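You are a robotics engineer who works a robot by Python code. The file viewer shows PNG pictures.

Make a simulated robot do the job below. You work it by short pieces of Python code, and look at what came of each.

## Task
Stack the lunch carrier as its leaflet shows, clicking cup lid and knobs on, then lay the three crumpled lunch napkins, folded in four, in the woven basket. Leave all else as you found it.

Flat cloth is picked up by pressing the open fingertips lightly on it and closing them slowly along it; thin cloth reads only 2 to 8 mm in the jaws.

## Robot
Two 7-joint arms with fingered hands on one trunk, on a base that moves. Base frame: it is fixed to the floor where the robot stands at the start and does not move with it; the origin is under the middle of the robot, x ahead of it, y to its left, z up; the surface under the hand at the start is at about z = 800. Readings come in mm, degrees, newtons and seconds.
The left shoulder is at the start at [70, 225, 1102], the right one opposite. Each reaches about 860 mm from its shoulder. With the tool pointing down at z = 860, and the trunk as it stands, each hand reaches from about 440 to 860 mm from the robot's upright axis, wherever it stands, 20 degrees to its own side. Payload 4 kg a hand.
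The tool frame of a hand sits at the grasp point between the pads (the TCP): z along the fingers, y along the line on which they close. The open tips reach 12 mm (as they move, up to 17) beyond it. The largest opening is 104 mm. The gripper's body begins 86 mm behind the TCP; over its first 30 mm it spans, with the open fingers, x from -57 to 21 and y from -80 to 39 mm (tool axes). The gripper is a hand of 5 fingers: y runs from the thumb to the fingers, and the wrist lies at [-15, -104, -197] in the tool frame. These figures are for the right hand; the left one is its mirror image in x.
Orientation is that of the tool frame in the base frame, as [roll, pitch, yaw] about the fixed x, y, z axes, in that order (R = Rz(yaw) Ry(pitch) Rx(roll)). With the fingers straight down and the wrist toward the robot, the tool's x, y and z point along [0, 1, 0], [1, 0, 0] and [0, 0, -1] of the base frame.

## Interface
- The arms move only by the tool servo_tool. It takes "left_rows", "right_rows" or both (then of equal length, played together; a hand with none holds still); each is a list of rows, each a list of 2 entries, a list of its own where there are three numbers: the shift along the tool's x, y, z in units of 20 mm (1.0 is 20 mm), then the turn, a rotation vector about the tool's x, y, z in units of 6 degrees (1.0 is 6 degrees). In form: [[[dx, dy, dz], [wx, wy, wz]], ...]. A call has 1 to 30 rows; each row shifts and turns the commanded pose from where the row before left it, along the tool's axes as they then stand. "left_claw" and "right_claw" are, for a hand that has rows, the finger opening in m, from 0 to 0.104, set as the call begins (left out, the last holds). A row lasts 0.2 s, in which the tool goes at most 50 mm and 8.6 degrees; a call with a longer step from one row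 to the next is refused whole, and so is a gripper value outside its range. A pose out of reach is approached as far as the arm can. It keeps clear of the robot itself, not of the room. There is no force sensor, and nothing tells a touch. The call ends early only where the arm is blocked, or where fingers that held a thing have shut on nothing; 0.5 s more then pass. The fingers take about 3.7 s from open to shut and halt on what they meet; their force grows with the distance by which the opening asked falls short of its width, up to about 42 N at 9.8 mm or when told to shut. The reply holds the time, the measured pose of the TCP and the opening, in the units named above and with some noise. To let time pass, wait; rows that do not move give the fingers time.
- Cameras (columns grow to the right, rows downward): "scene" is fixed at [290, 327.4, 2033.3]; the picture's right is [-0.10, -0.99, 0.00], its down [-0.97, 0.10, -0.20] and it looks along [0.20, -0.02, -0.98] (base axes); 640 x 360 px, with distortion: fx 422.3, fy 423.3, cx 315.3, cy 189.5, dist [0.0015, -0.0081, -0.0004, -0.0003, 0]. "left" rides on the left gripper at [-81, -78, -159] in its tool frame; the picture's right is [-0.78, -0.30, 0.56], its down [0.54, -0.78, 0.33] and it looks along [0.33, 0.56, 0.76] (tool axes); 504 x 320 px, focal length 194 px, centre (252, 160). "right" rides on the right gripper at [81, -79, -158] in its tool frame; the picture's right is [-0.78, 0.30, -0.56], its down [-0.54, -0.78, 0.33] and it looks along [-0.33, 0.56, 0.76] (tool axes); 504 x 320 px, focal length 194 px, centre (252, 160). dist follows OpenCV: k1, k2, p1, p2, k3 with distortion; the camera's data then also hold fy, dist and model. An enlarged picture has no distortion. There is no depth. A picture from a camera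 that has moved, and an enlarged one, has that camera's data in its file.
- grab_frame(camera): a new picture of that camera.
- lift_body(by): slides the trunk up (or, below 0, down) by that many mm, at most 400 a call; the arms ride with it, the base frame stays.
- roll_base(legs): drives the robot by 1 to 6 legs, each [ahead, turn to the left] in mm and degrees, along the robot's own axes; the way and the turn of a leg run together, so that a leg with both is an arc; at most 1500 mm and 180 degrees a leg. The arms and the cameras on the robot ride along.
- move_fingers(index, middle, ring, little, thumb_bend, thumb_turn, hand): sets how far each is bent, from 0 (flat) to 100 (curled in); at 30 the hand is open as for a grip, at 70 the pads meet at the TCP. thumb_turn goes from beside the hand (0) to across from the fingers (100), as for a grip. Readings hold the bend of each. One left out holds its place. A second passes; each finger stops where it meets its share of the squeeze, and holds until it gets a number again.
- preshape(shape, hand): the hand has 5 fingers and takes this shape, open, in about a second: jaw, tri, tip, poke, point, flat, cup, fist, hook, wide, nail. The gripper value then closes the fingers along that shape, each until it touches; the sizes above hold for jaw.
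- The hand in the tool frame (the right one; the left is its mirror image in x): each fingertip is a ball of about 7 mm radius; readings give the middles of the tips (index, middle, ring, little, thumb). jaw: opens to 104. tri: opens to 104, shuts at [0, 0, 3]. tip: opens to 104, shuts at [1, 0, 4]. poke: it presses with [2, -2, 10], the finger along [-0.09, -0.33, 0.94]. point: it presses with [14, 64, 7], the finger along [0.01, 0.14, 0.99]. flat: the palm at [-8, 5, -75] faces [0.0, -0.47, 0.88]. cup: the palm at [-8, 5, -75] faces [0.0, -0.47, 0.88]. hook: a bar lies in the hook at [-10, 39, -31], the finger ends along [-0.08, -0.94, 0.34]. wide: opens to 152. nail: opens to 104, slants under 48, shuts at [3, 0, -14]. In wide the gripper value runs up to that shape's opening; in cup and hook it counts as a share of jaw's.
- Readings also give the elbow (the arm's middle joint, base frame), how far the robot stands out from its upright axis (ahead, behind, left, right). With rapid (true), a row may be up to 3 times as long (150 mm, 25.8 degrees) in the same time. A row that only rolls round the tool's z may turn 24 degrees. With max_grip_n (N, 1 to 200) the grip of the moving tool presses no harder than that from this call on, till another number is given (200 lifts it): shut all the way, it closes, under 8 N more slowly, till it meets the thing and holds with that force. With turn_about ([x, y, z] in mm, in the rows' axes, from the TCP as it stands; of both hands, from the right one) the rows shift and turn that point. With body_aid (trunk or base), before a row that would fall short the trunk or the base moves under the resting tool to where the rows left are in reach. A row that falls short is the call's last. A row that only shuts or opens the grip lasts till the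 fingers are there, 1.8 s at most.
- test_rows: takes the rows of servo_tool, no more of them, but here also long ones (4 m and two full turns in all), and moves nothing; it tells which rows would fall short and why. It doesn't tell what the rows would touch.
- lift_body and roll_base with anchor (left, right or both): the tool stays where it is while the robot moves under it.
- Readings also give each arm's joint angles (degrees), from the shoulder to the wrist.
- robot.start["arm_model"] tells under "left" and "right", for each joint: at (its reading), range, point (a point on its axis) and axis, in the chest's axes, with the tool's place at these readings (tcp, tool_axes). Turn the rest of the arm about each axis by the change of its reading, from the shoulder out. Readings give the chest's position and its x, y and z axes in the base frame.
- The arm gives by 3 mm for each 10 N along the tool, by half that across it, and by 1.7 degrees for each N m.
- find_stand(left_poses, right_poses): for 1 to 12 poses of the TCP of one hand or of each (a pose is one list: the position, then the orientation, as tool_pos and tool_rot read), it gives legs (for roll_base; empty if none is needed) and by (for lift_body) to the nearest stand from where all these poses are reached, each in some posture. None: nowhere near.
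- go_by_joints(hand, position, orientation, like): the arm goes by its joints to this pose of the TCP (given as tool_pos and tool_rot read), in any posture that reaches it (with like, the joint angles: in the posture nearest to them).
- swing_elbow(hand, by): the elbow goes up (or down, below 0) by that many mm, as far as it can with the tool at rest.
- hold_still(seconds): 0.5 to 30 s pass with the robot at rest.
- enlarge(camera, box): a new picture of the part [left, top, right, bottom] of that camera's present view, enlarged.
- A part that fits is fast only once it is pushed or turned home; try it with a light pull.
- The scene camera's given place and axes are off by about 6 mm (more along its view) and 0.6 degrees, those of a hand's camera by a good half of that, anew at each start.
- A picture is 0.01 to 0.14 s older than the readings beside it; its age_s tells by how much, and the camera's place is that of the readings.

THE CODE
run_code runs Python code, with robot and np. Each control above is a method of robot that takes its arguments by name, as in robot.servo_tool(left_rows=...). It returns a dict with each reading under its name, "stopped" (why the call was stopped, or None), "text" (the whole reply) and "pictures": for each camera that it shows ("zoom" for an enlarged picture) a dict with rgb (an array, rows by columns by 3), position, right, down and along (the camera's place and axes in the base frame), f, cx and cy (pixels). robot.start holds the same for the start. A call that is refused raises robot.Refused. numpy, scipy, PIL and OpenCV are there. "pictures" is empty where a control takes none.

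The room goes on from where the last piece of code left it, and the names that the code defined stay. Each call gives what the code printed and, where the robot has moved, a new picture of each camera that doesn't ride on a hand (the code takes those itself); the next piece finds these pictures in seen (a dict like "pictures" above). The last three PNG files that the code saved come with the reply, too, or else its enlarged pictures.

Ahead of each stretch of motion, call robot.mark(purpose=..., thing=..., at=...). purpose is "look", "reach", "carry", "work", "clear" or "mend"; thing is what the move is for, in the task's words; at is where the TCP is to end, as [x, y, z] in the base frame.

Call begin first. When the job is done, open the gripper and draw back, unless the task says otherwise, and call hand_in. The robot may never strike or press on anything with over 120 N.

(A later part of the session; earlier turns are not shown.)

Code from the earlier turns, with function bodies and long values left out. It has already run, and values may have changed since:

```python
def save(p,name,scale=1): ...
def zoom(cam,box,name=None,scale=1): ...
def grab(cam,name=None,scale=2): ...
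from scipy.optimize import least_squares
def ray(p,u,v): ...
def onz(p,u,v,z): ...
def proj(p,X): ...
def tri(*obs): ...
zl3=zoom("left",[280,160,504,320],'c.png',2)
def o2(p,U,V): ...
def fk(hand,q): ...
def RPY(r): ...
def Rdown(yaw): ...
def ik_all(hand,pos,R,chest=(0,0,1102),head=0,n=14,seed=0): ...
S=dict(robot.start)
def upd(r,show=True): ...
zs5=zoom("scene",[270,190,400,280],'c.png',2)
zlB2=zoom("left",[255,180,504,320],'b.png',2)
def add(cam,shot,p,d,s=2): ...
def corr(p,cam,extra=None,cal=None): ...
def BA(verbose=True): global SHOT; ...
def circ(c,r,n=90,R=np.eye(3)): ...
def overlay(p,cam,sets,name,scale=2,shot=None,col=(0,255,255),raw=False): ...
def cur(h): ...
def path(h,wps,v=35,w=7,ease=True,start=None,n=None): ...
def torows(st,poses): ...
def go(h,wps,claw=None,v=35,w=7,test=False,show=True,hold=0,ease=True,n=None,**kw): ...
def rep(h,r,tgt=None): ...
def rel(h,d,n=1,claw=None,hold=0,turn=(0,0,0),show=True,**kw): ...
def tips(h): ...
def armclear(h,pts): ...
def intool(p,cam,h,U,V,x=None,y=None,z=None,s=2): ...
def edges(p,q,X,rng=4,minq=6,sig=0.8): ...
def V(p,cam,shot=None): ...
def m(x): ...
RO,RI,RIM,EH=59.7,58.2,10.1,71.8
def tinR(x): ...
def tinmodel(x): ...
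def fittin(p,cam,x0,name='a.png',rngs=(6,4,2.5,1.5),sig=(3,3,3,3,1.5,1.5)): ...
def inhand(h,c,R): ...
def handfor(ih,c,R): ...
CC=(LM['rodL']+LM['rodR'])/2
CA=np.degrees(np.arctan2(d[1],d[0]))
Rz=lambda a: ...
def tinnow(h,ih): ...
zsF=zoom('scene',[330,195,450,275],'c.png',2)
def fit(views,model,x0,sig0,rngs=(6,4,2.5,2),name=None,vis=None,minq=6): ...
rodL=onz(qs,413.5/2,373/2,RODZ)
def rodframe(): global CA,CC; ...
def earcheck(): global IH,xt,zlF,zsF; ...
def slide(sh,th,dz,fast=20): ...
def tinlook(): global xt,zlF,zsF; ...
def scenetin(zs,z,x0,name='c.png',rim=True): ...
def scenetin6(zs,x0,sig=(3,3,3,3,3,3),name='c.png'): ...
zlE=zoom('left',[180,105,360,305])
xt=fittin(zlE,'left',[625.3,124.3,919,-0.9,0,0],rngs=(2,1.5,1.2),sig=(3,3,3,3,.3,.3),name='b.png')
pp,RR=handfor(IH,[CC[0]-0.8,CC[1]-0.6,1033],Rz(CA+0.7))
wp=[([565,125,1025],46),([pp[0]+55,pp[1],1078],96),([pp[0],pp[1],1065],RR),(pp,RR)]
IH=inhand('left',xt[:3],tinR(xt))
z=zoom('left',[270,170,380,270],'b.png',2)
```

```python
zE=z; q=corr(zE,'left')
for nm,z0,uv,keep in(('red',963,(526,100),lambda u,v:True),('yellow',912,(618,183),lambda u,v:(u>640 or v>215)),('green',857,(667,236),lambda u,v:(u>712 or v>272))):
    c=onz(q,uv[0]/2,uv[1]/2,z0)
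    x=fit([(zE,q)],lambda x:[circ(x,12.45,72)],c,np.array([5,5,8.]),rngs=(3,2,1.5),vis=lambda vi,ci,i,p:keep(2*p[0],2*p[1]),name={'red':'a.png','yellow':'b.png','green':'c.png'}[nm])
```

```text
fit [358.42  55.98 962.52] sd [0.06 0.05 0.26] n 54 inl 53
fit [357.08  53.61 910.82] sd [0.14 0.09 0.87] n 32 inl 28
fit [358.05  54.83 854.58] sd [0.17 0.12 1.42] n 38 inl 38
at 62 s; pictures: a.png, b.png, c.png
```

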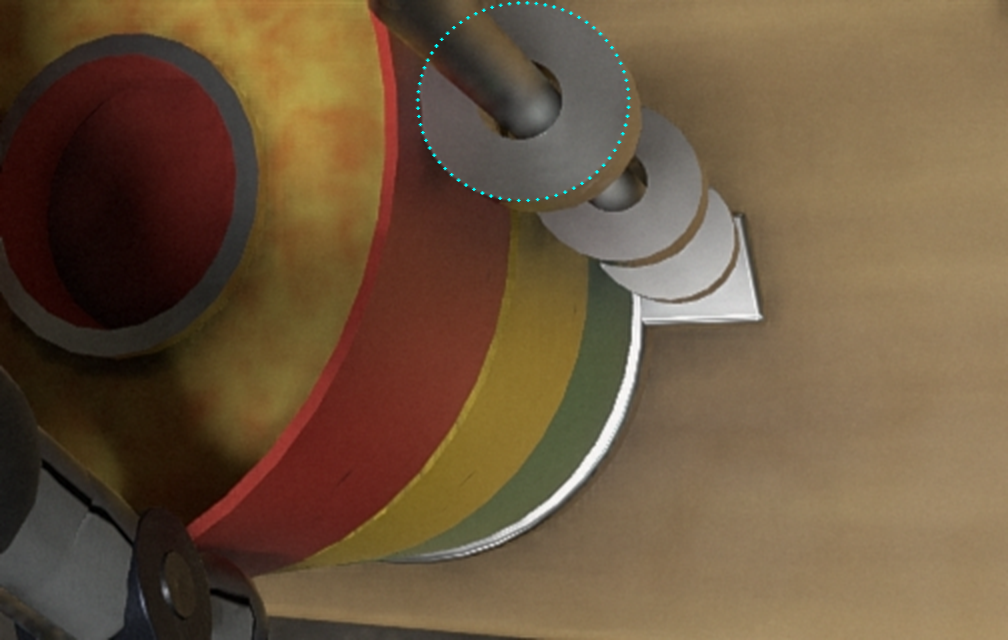

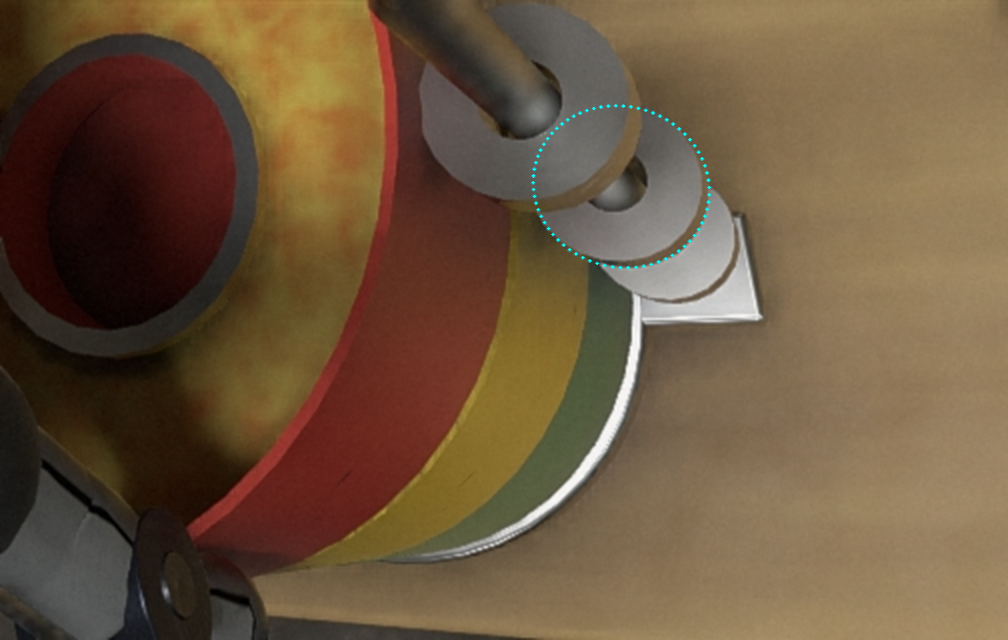

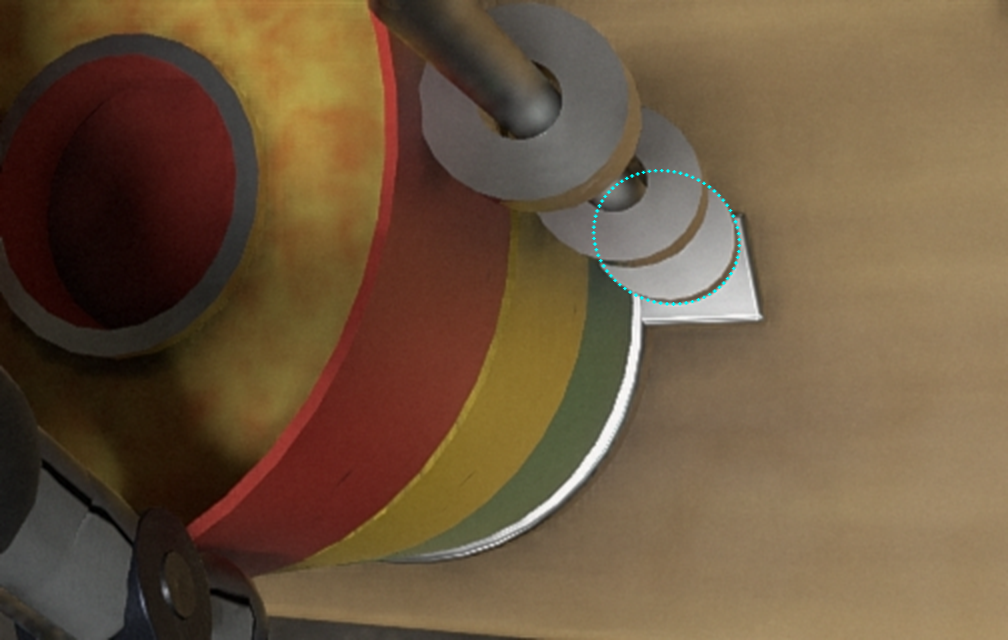

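```python
robot.mark(purpose="clear",thing="red tin",at=[355,260,1040])
r=rel('left',[0,0,1.5],n=1,claw=136,hold=2,show=False)
p,R=cur('left')
zl=zoom('left',[180,105,360,305]); xt=fittin(zl,'left',xt,rngs=(3,2.5,2,1.5),name=None)
robot.mark(purpose="reach",thing="sauce cup",at=[344,386,828])
r=go('left',[(p+[0,0,35],R),(p+[0,5,80],R),([356,230,1050],92),([348,345,985],72)],v=36,w=7)
r=upd(robot.preshape(shape="tri",hand="left"),False); print(S['left_fingertips'],S['left_opening'],S['left_bend'])
plH=grab('left','a.png')
zsG=zoom('scene',[345,205,435,270]); a=scenetin6(zsG,[362.5,128,964,86.8,0,0],sig=(3,3,3,3,3,3),name='c.png')
```

```text
fit [362.3  127.62 960.9   86.43  -0.38   0.32] sd [0.11 0.08 0.21 0.07 0.18 0.14] n 124 inl 119
left t 65.9 stopped None pos [347.7, 344.8, 985.0] rot [-180.0, -0.1, 71.8] open 135.7 err [-0.3 -0.2  0. ] 
  q [125.2, 99.9, -124.1, 133.4, 74.5, -59.1, 19.8] elb [-12.0, 553.0, 1160.0] chest [-55.1, 0.0, 1192.2]
  >> ["left joints allow a turn about the tool's z of: [200.0, -130.0]"]
[[-7.9, 56.8, 3.7], [9.6, 58.9, 4.2], [25.9, -7.6, -52.7], [37.2, -7.4, -54.4], [-0.8, -60.8, 0.8]] 100.6 [31.0, 30.0, 93.0, 92.0, 32.0, 96.0]
fit [362.72 128.29 960.84  86.53  -0.06   0.17] sd [0.05 0.1  0.48 0.04 0.22 0.19] n 195 inl 193
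at 67 s; pictures: scene, a.png, c.png
```

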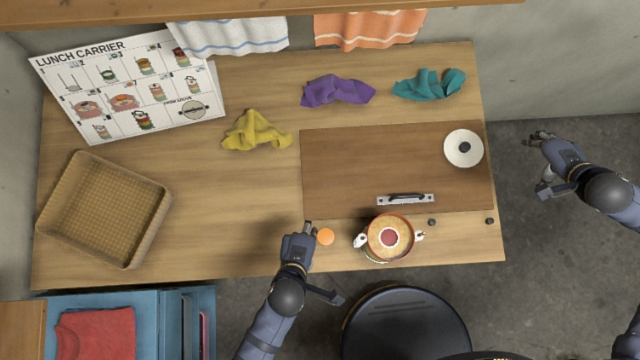

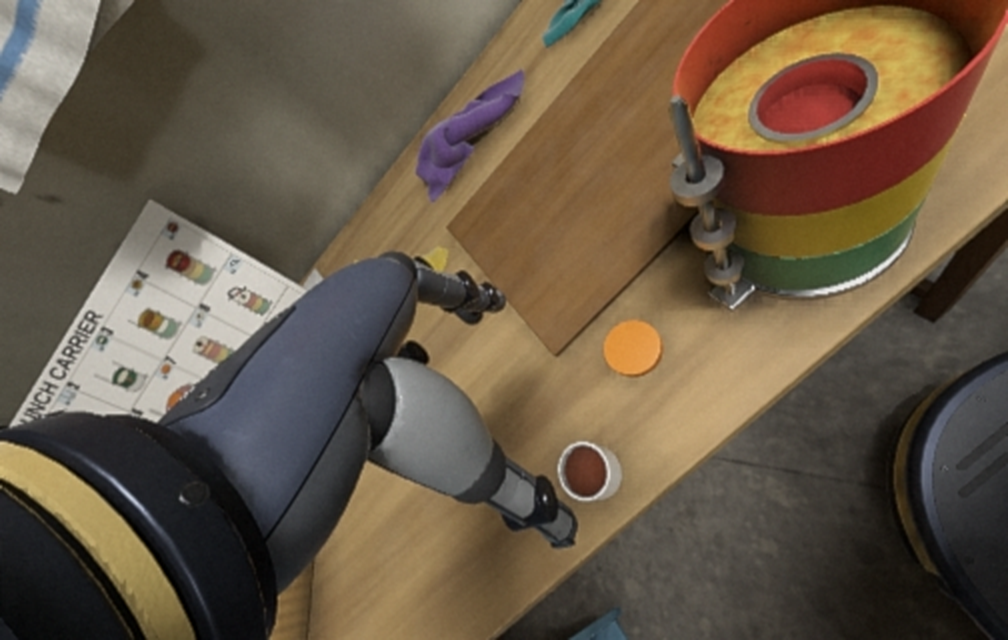

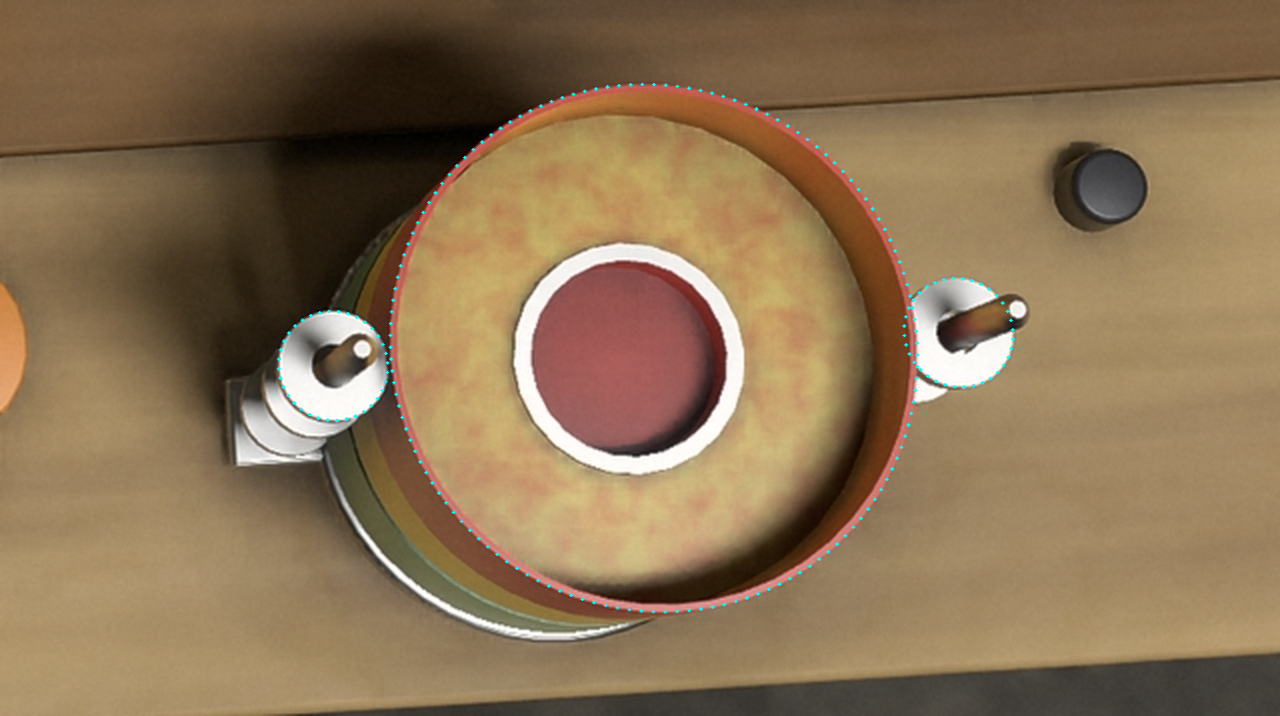

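```python
zlH1=zoom('left',[325,0,504,160],'a.png',2)
zlH2=zoom('left',[260,150,360,260],'b.png',2)
zlH3=zoom('left',[325,80,400,160],'c.png',2)
```

```text
at 67 s; pictures: a.png, b.png, c.png
```

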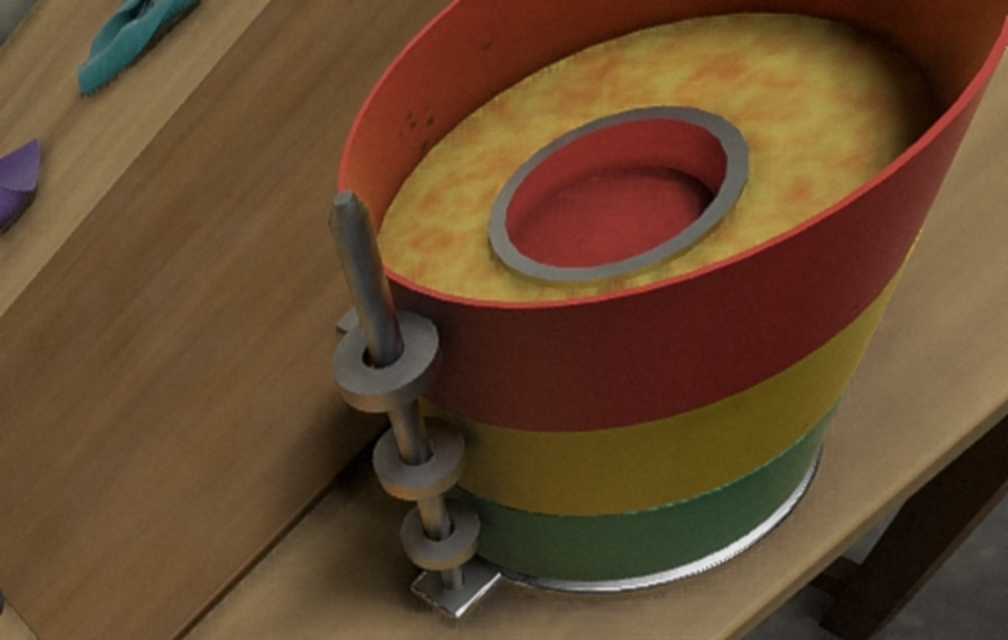

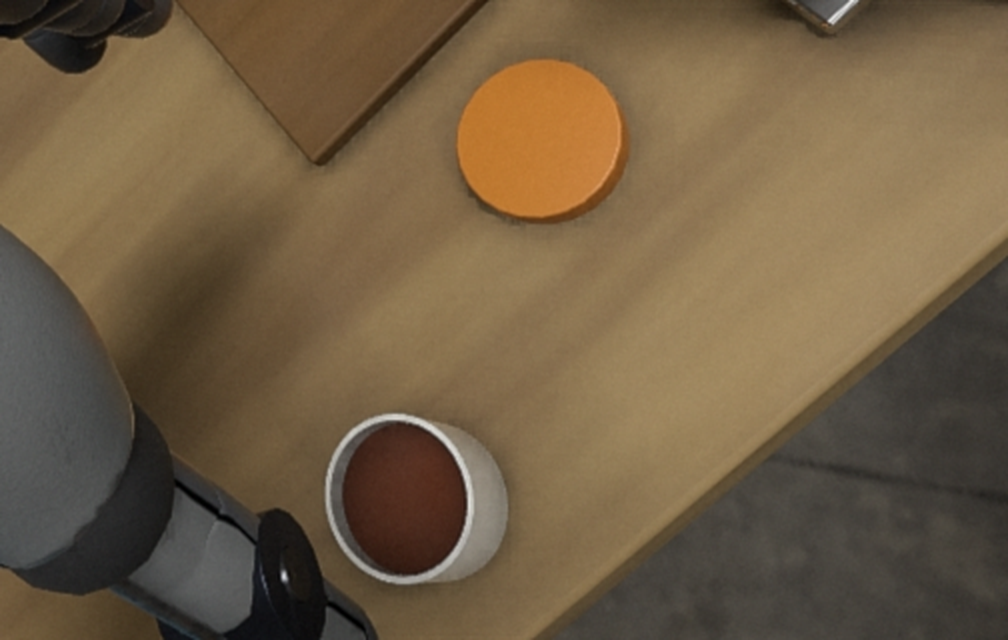

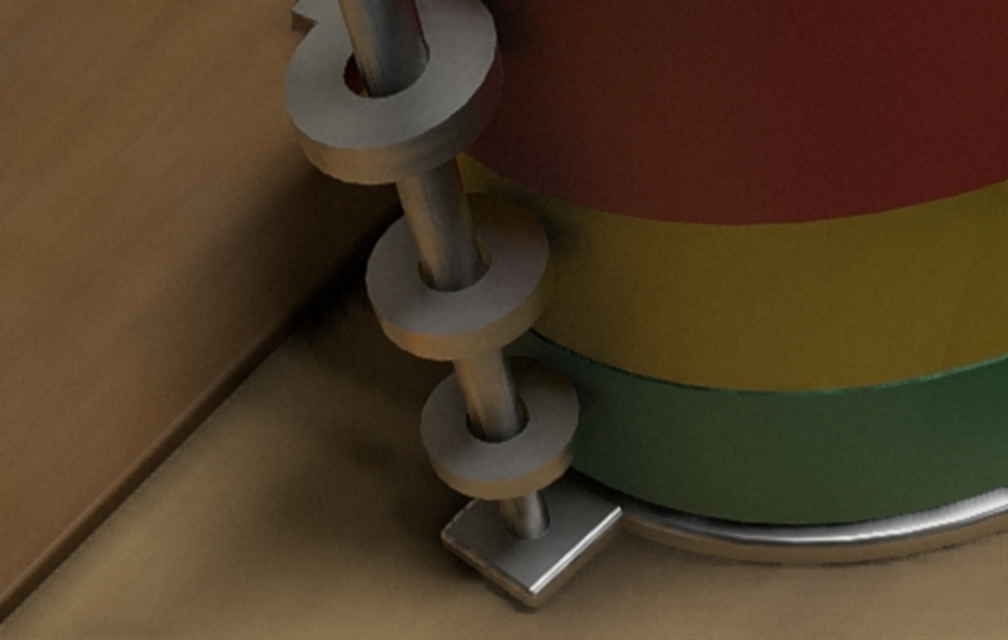

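```python
q=corr(zlH3,'left')
def onaxis(q,U,V,xy,s=2):
    o,d=ray(q,U/s,V/s); t=((np.array(xy[:2])-o[:2])@d[:2])/(d[:2]@d[:2]); X=o+t*d; return X
for nm,U,Vv,xy in(('red',392,68,(367.1,200.0)),('yel',456,266,(366.6,198.9)),('grn',498,418,(366.5,199.0)),('base',525,524,rodL)): print(nm,onaxis(q,U,Vv,xy))
print('tip',onaxis(corr(zlH1,'left'),343,198,rodL))
# junction circles
q1=corr(zlH1,'left')
for nm,z0,c in(('red rim',971,(362.7,128.3)),('r/y',919,(362.7,128.0)),('y/g',866,(362.8,127.2)),('g bot',813,(362.9,127.3))):
    def vis(vi,ci,i,p):
        X=circ([c[0],c[1],z0],RO,180)[i]; n=(X[:2]-c); v=(q1['position']-X)[:2]; return n@v/np.linalg.norm(n)/np.linalg.norm(v)>0.5 and p[0]>250
    x=fit([(zlH1,q1)],lambda x:[circ([c[0],c[1],x[0]],RO,180)],[z0],np.array([10.]),rngs=(4,3,2),vis=vis,minq=3); 
# well ring, cup rim, lid top
qs=corr(zsG,'scene')
xw=fit([(zlH1,q1),(zsG,qs)],lambda x:[circ(x[:3],x[3],72),circ(x[:3],x[4],72)],[362.7,128.3,938.5,25.8,22],np.ones(5)*5,rngs=(3,2,1.5),name='a.png')
xc=fit([V(zlH2,'left'),V(zs5,'scene'),V(zlB2,'left','lB')],lambda x:[circ(x[:3],x[3],72),circ(x[:3],x[4],72)],[344,385.5,831.7,21.3,19.6],np.ones(5)*5,rngs=(3,2,1.5),name='b.png')
c0=tri((corr(zlH2,'left'),539/2,139/2),(corr(zsF,'scene'),62/2,372/2))[0];print(c0)
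xl=fit([V(zlH2,'left'),V(zsF,'scene'),V(zlB2,'left','lB'),V(zl3,'left','l0')],lambda x:[circ(x[:3],x[3],72)],[*c0,25],np.ones(4)*5,rngs=(3,2,1.5),name='c.png')
```

```text
red [366.9 199.7 959.4]
yel [366.6 198.9 908.4]
grn [366.6 199.1 855.4]
base [366.4 200.  808.2]
tip [ 366.1  199.7 1012.7]
fit [970.2] sd [0.06] n 32 inl 32
fit [918.11] sd [0.09] n 34 inl 34
fit [866.19] sd [0.17] n 36 inl 30
fit [813.48] sd [0.17] n 36 inl 36
fit [362.73 128.22 937.87  26.86  22.89] sd [0.03 0.03 0.06 0.02 0.02] n 285 inl 282
fit [343.63 385.42 831.99  21.91  19.98] sd [0.04 0.06 0.14 0.04 0.04] n 267 inl 241
[395.6 286.1 804.2]
fit [394.85 286.44 808.64  25.17] sd [0.04 0.04 0.12 0.02] n 239 inl 230
at 67 s; pictures: a.png, b.png, c.png
```

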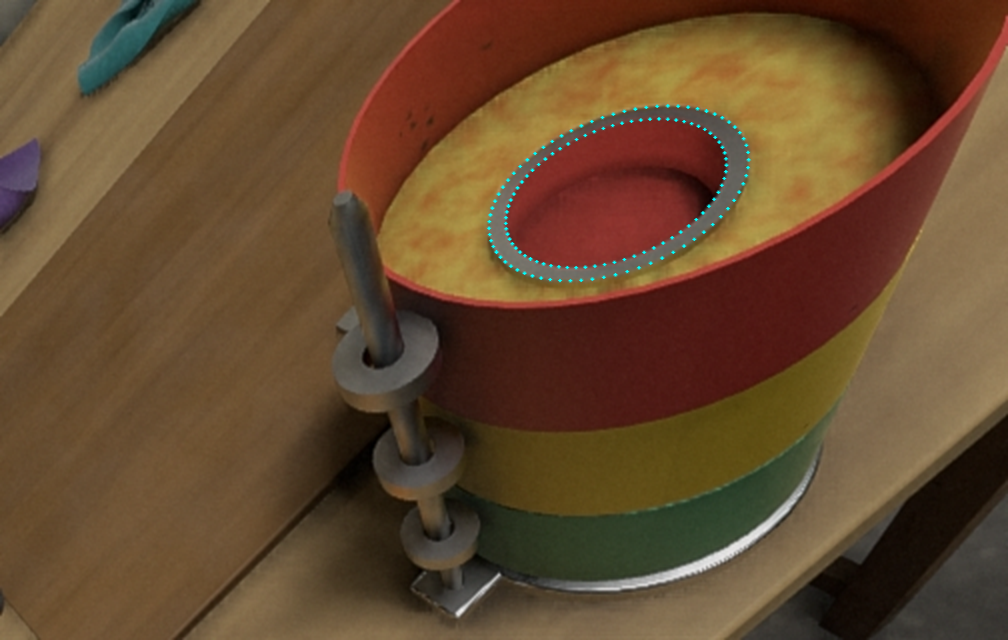

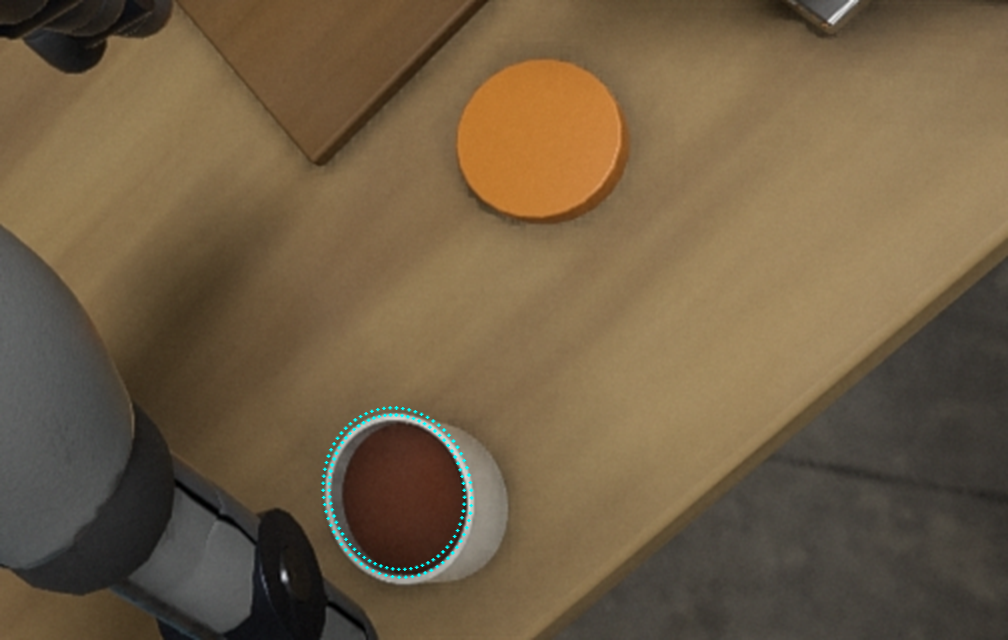

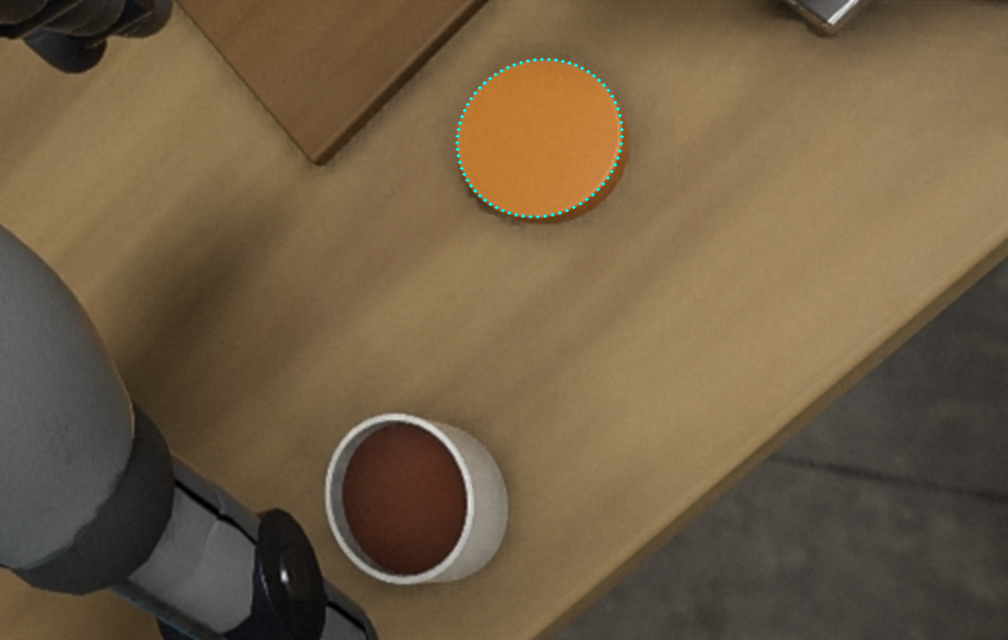

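```python
q2=corr(zlH2,'left')
xc=fit([(zlH2,q2)],lambda x:[circ(x[:3],x[3],72)],[343,384.6,831,21.7],np.array([3,3,.5,1]),rngs=(3,2,1.5))
xb=fit([(zlH2,q2)],lambda x:[circ([xc[0],xc[1],x[0]],xc[3],72)],[801],np.array([5.]),rngs=(4,3,2),vis=lambda vi,ci,i,p:p[0]>240,minq=3)
xlb=fit([(zlH2,q2)],lambda x:[circ([xl[0],xl[1],x[0]],xl[3],72)],[800],np.array([5.]),rngs=(2,1.5),vis=lambda vi,ci,i,p:p[0]>280 and p[1]>70,minq=3)
overlay(zlH2,'left',[circ(xc[:3],xc[3],60),circ([xc[0],xc[1],xb[0]],xc[3],60),circ([xl[0],xl[1],xlb[0]],xl[3],60)],'a.png')
print([onaxis(q1,U,Vv,[0,0]) [2] for U,Vv in [(0,0)]])
overlay(zlH1,'left',[circ([xw[0],xw[1],zz_],xw[4],72) for zz_ in (922,)],'b.png')
print(tri((q2,398/2,499/2),(corr(zs5,'scene'),303/2,541/2),(corr(zlB2,'left',SHOT['lB']),88/2,584/2)))
```

```text
fit [342.92 385.46 831.    21.07] sd [0.17 0.16 0.5  0.05] n 58 inl 54
fit [801.79] sd [0.31] n 17 inl 13
fit [798.8] sd [0.24] n 16 inl 16
[np.float64(1191.2316105000768)]
(array([343.4, 386.6, 829.1]), [1.28, 1.25, 0.41])
at 67 s; pictures: a.png, b.png
```

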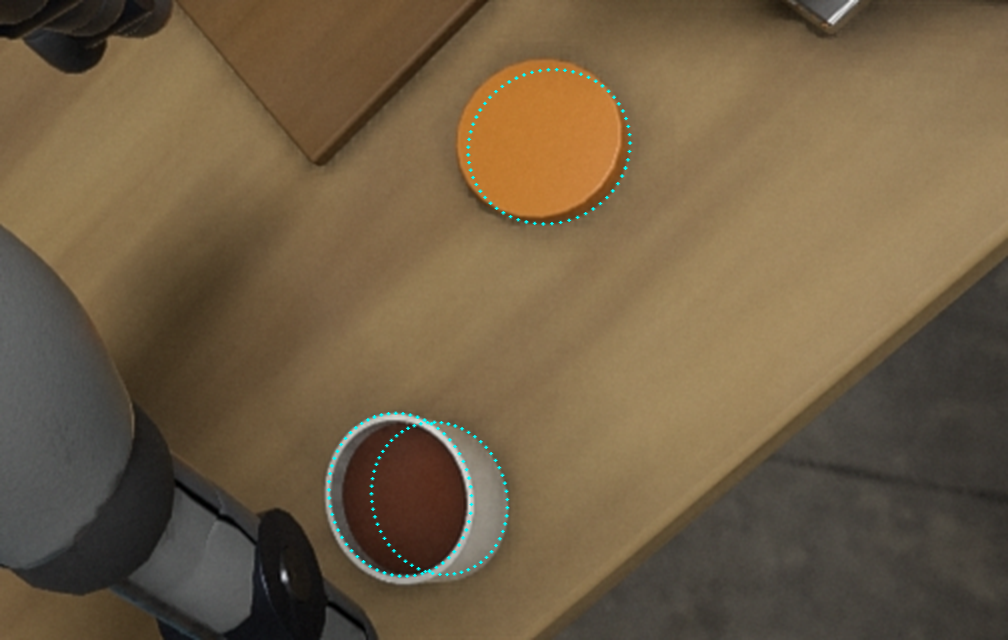

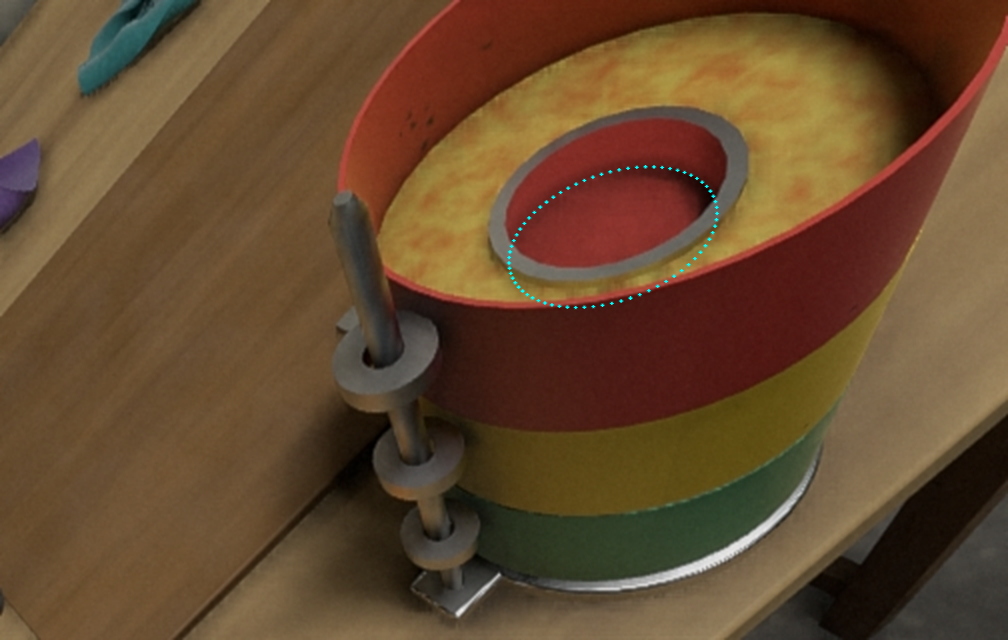

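```python
r=go('left',[([343.3,386,890],84),([343.3,386,850],86)],claw=62,v=30)
print(S['left_fingertips'])
zlI=zoom('left',[220,130,340,250])
xc2=fit([V(zlI,'left')],lambda x:[circ(x[:3],x[3],72)],[343.2,385.8,830,21.5],np.array([3,3,2,.2]),rngs=(8,5,3,2,1.5),name='a.png')
```

```text
left t 68.7 stopped None pos [343.1, 385.6, 850.3] rot [-179.8, 0.2, 85.7] open 62.0 err [-0.2 -0.4  0.3] 
  q [95.8, 95.6, -126.3, 126.3, 40.1, -37.2, 50.3] elb [0.0, 555.0, 1179.0] chest [-55.1, 0.1, 1192.7]
  >> ["left joints allow a turn about the tool's z of: [10.0, -120.0]"]
[[-7.6, 38.0, 4.5], [8.7, 37.3, 3.8], [25.3, -6.8, -54.5], [35.9, -8.4, -62.6], [-0.3, -39.0, 3.4]]
fit [344.5  387.45 828.35  21.31] sd [0.59 0.54 1.26 0.15] n 52 inl 46
at 69 s; pictures: scene, a.png
```

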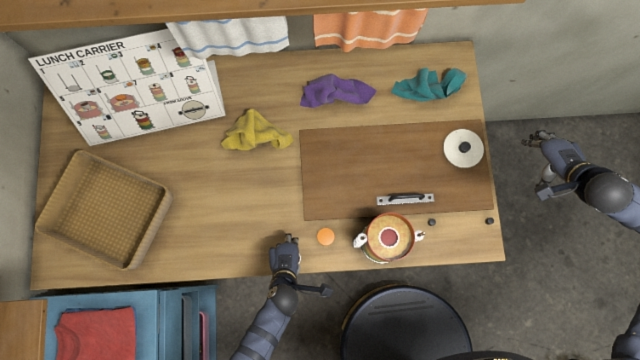

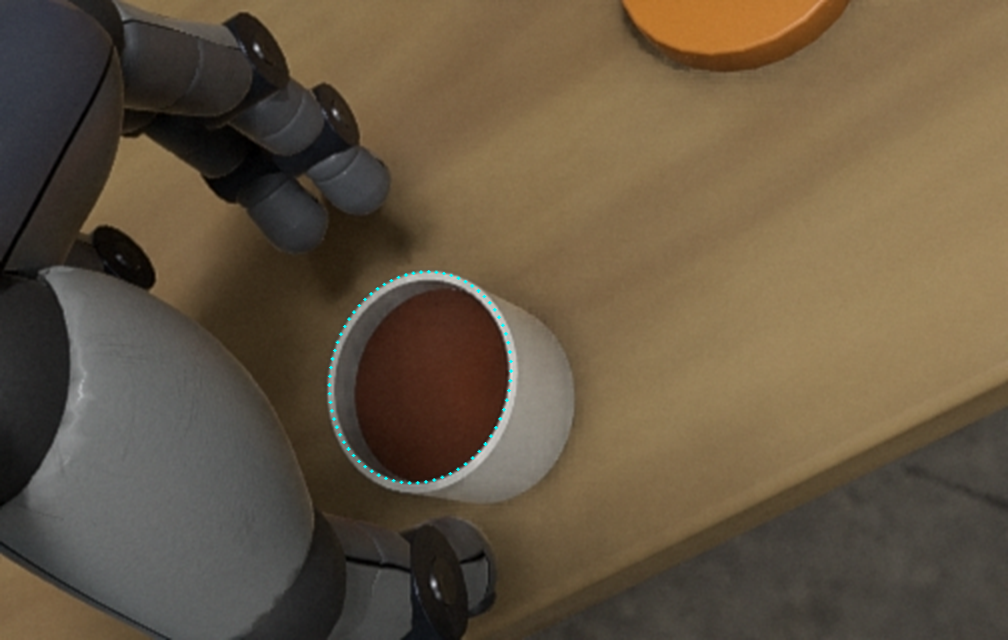

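```python
vI=V(zlI,'left')
cupm=lambda x:[circ(x[:3],x[3],72),circ(x[:3],x[4],72)]
c0=tri((q2,399/2,499/2),(vI[1],424/2,382/2));print(c0)
xc2=fit([vI,(zlH2,q2)],cupm,[*c0[0],22,20],np.array([3,3,3,1,1]),rngs=(2,1.5,1.2),name=['a.png','b.png'])
xb=fit([vI],lambda x:[circ([xc2[0],xc2[1],x[0]],xc2[3],72)],[799],np.array([5.]),rngs=(4,3,2),vis=lambda vi,ci,i,p:p[0]>265,minq=3)
```

```text
(array([343.2, 387.8, 825.5]), [0.16, 0.16])
fit [344.9  388.97 822.6   22.54  20.66] sd [0.13 0.13 0.38 0.05 0.04] n 176 inl 173
fit [796.44] sd [0.14] n 23 inl 23
at 69 s; pictures: a.png, b.png
```

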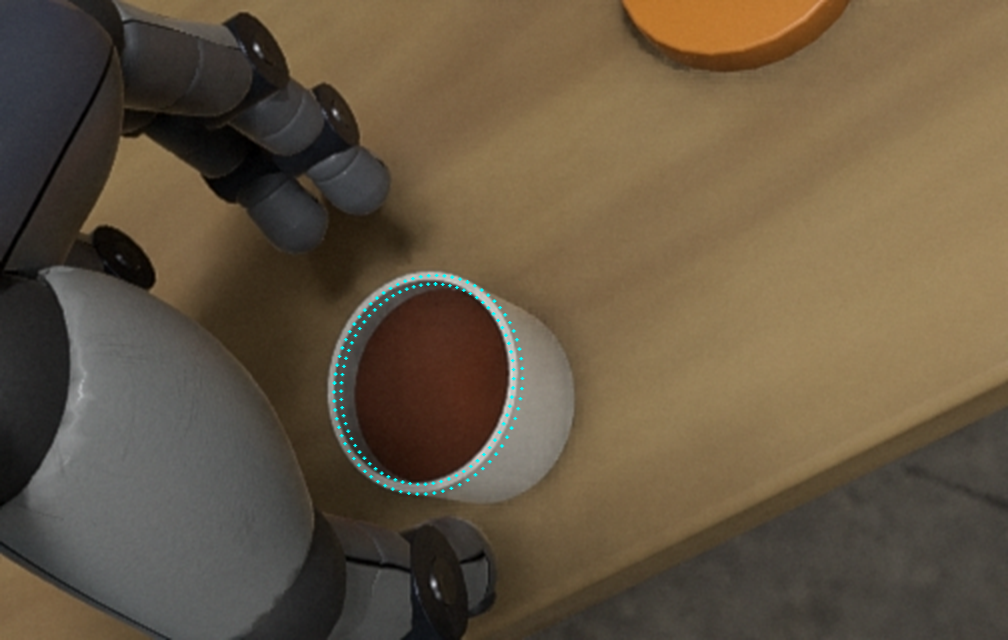

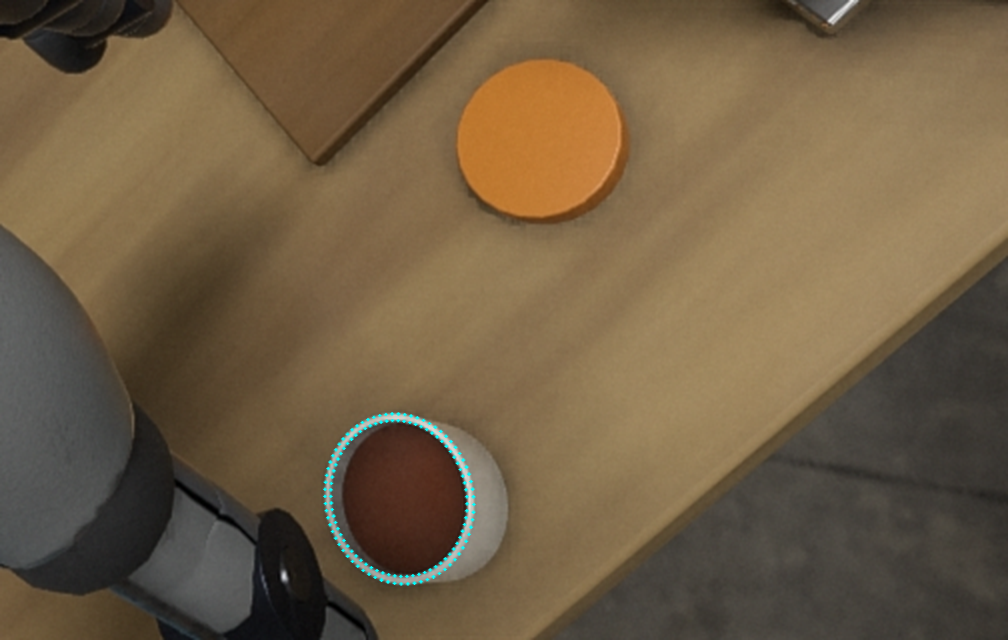

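```python
r=go('left',[([343,386.6,826],86)],v=12,show=False)
r=rel('left',[0,0,0],claw=30,hold=6,max_grip_n=9)
print(S['left_fingertips'])
zlJ=zoom('left',[220,130,340,250],'a.png',2); pJ=cur('left')
robot.mark(purpose="carry",thing="sauce cup",at=[363,128,950])
p,R=cur('left')
r=go('left',[(p+[0,0,60],R)],v=20)
print(S['left_fingertips'])
zlK=zoom('left',[220,130,340,250],'b.png',2)
```

```text
left t 72.2 stopped None pos [344.3, 387.2, 825.2] rot [179.7, -0.2, 86.1] open 35.5 err None 
  q [93.6, 92.6, -129.7, 123.9, 30.7, -34.1, 59.5] elb [16.0, 555.0, 1180.0] chest [-55.1, 0.1, 1192.7]
  >> ["left joints allow a turn about the tool's z of: [10.0, -120.0]"]
[[-9.5, 23.6, 3.2], [7.6, 23.7, 4.4], [25.0, -5.7, -64.6], [37.7, -6.5, -70.6], [0.0, -26.7, 2.8]]
left t 73.7 stopped None pos [343.7, 387.4, 885.6] rot [179.6, -0.2, 86.1] open 35.5 err [-0.6  0.2  0.4] 
  q [95.7, 98.9, -119.0, 129.4, 47.4, -42.3, 44.2] elb [-18.0, 554.0, 1180.0] chest [-55.0, 0.1, 1192.7]
  >> ["left joints allow a turn about the tool's z of: [210.0, -120.0]"]
[[-9.5, 23.6, 3.2], [7.6, 23.7, 4.4], [25.0, -4.9, -65.1], [37.7, -6.5, -70.6], [0.0, -26.7, 2.8]]
at 74 s; pictures: scene, a.png, b.png
```

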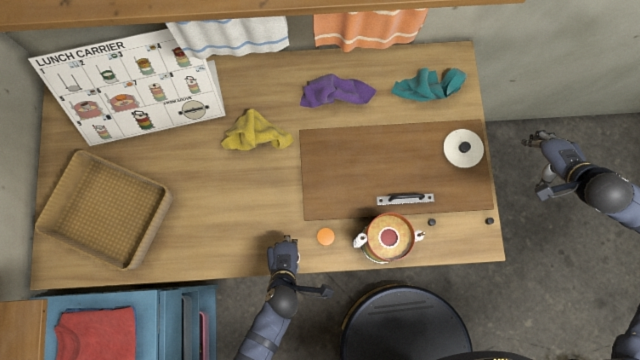

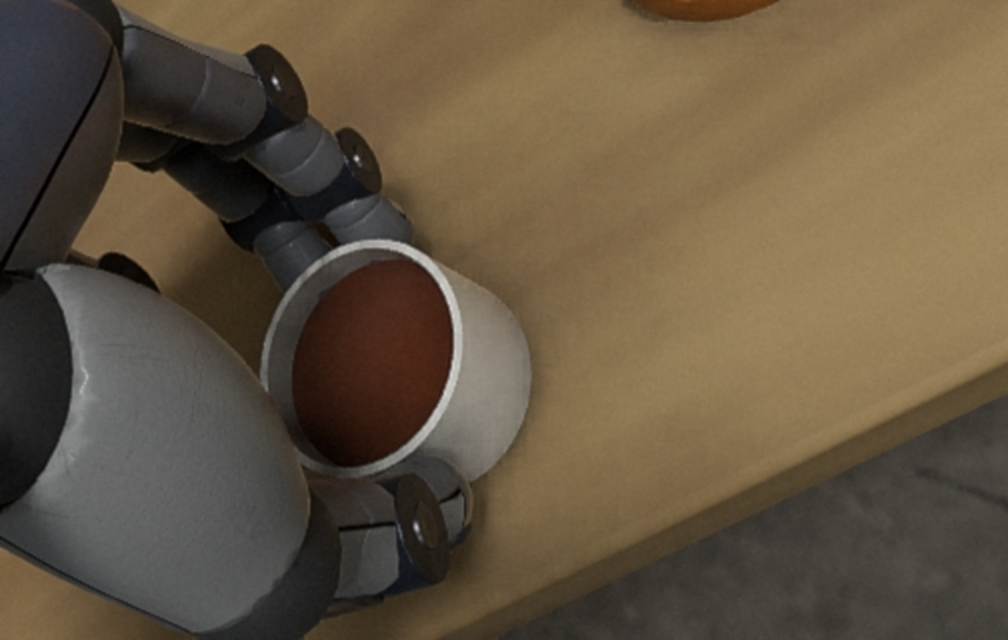

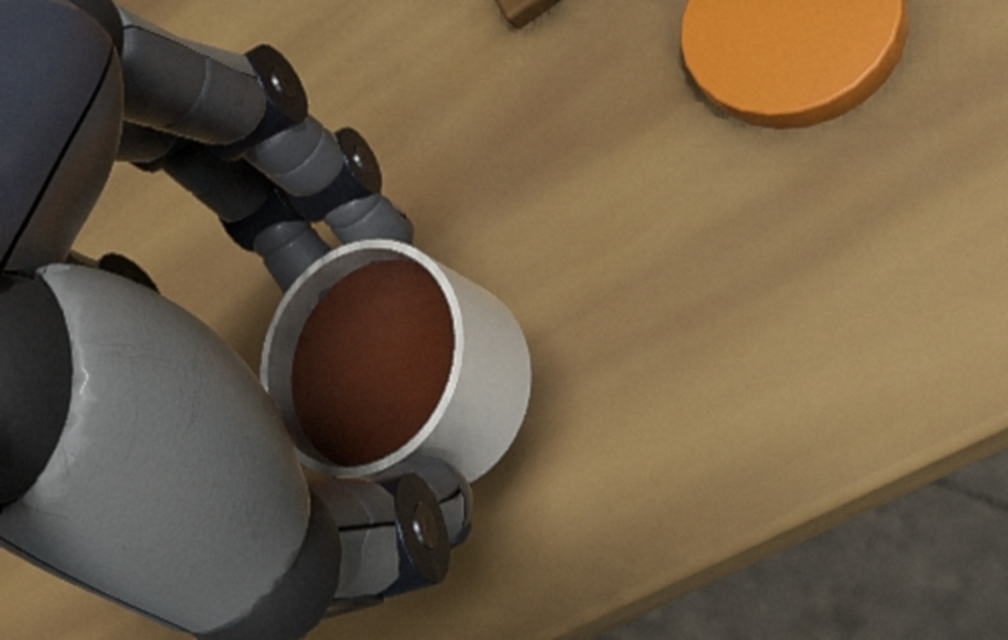

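```python
def circpts(q,P,z=None,r=None,s=2,x0=None):
    """fit horizontal circle to picked outline points; give z or r"""
    rays=[ray(q,u/s,v/s) for u,v in P]
    def f(x):
        zz=z if z is not None else x[2]; rr=r if r is not None else x[2]
        return [np.linalg.norm((o+d*(zz-o[2])/d[2])[:2]-x[:2])-rr for o,d in rays]
    zz=z if z is not None else x0
    c=np.mean([(o+d*(zz-o[2])/d[2]) for o,d in rays],0)
    sol=least_squares(f,[c[0],c[1],20 if z is not None else zz]); return sol.x,np.round(sol.fun,2)
qK=corr(zlK,'left'); p,R=cur('left')
P=[(261,370),(277,310),(320,258),(375,239),(425,254),(455,295),(463,340),(452,395),(420,445),(380,471),(345,477),(300,462)]
for r_ in (21,21.3,21.6):
    x,res=circpts(qK,P,r=r_,x0=890); print(r_,R.T@(x-p),res)
xs=fit([V(zs5,'scene')],cupm,[343.6,385.5,829,21.5,19.8],np.array([3,3,.1,1,1]),rngs=(2,1.5,1.2))
```

```text
21 [ -3.5  -4.  -10.4] [ 0.4 -0.1 -0.3 -0.2  0.2  0.3  0.2 -0.1 -0.1 -0.2 -0.1  0.2]
21.3 [-2.4 -3.  -8.2] [ 0.4 -0.1 -0.3 -0.2  0.2  0.3  0.2 -0.1 -0.1 -0.2 -0.1  0.2]
21.6 [-1.3 -1.9 -6.1] [ 0.4 -0.1 -0.3 -0.3  0.2  0.3  0.2 -0.1 -0.1 -0.2 -0.1  0.2]
fit [343.75 385.69 829.    22.01  20.01] sd [0.08 0.07 0.1  0.07 0.07] n 88 inl 87
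at 74 s; pictures: none, as the robot has not moved
```

```python
cupih=np.array([-0.7,-1.0,-4.3])
Rw=Rdown(87); tgt=np.array([362.2,127.8,975])-Rw@cupih
r=go('left',[([346,370,990],86),([354,270,1056],87),([tgt[0],tgt[1]+25,1056],87),([tgt[0],tgt[1],1015],87),(tgt,87)],v=28)
zlK=zoom('left',[220,130,340,250]); qK=corr(zlK,'left')
xw2=fit([(zlK,qK)],lambda x:[circ(x[:3],26.86,72),circ(x[:3],22.89,72)],[362.2,127.8,937.9],np.array([3,3,.3]),rngs=(5,3,2,1.5),vis=lambda vi,ci,i,p:p[0]>255)
p,R=cur('left'); c=p+R@cupih; print('cup',c)
overlay(zlK,'left',[circ(xw2,26.86,60),circ(xw2,22.89,60),circ(c,21.85,40),circ(c-[0,0,30],21.85,40)],'a.png')
save(zlK,'b.png',2)
```

```text
left t 77.7 stopped None pos [364.8, 128.2, 970.4] rot [-179.9, 0.2, 87.1] open 35.5 err [ 1.6 -0.2 -0.3] 
  q [94.3, 48.0, -100.5, 139.6, 49.1, -83.5, 93.2] elb [250.0, 457.0, 1207.0] chest [-54.8, -0.1, 1192.6]
  >> ["left joints allow a turn about the tool's z of: [250.0, -80.0]"]
fit [362.36 128.47 937.93] sd [0.11 0.09 0.29] n 45 inl 45
cup [363.8 127.6 974.7]
at 78 s; pictures: scene, a.png, b.png
```

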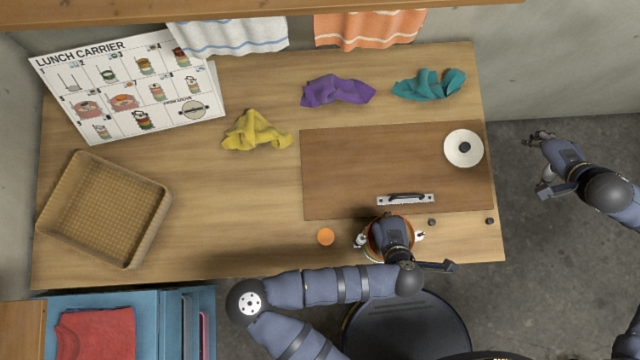

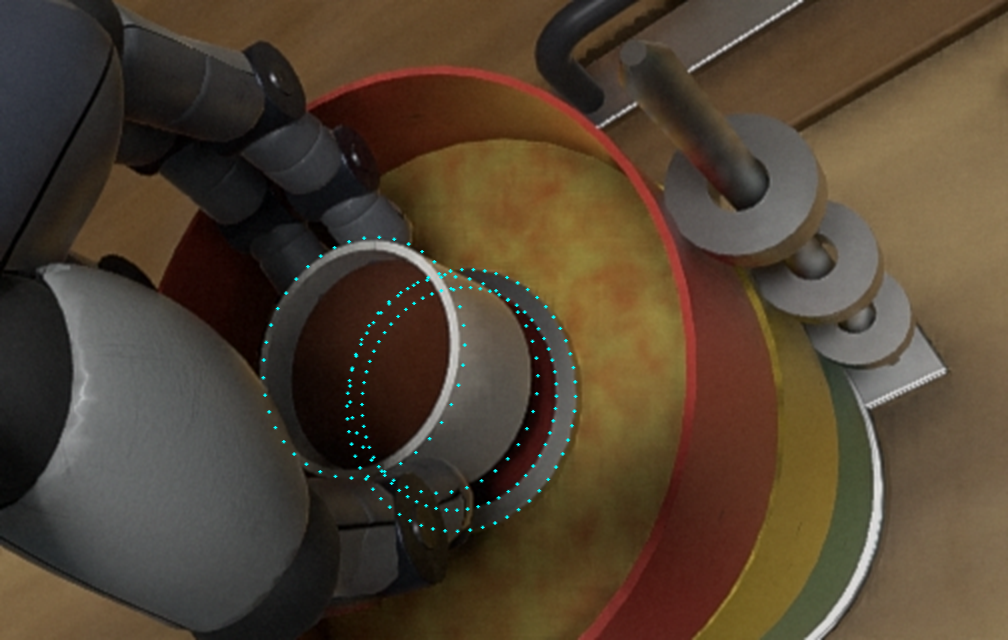

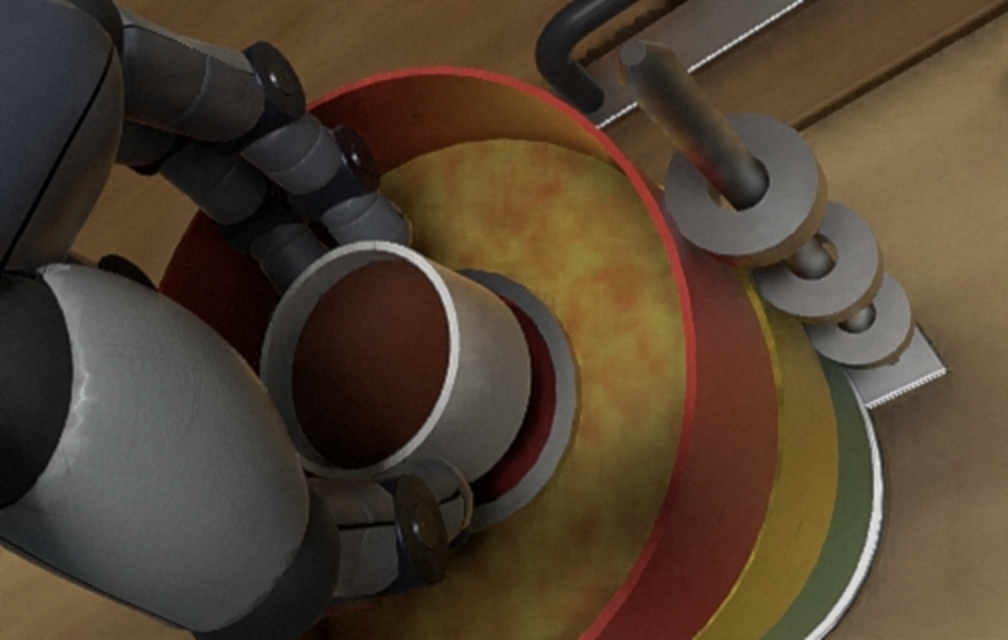

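```python
def rows_rel(h,ds,claw=None,show=True,**kw):
    R=cur(h)[1]; rows=[[(R.T@np.array(d,float)/20).tolist(),[0,0,0]] for d in ds]
    a={h+'_rows':rows}
    if claw is not None: a[h+'_claw']=claw/1000
    p0=cur(h)[0]; r=robot.servo_tool(**a,**kw); upd(r,False)
    if show: rep(h,r,p0+np.sum(ds,0))
    return r
r=rows_rel('left',[[-1.4,0.6,-2],[0,0,-2],[0,0,-3],[0,0,-4],[0,0,-4],[0,0,-4],[0,0,-3],[0,0,-2]])
zlK=zoom('left',[220,130,340,250],'b.png',2); print(S['left_fingertips'])
```

```text
left t 79.5 stopped None pos [363.9, 129.2, 950.3] rot [179.6, 0.2, 87.2] open 36.3 err [0.5 0.4 3.9] 
  q [92.1, 47.8, -103.7, 139.4, 43.9, -82.3, 95.0] elb [251.0, 457.0, 1198.0] chest [-55.6, -0.2, 1193.6]
  >> ["left joints allow a turn about the tool's z of: [250.0, -80.0]"]
[[-7.6, 22.6, 4.2], [8.9, 23.7, 3.1], [25.1, -4.9, -65.8], [37.7, -6.5, -70.6], [0.3, -28.3, 3.3]]
at 79 s; pictures: scene, b.png
```

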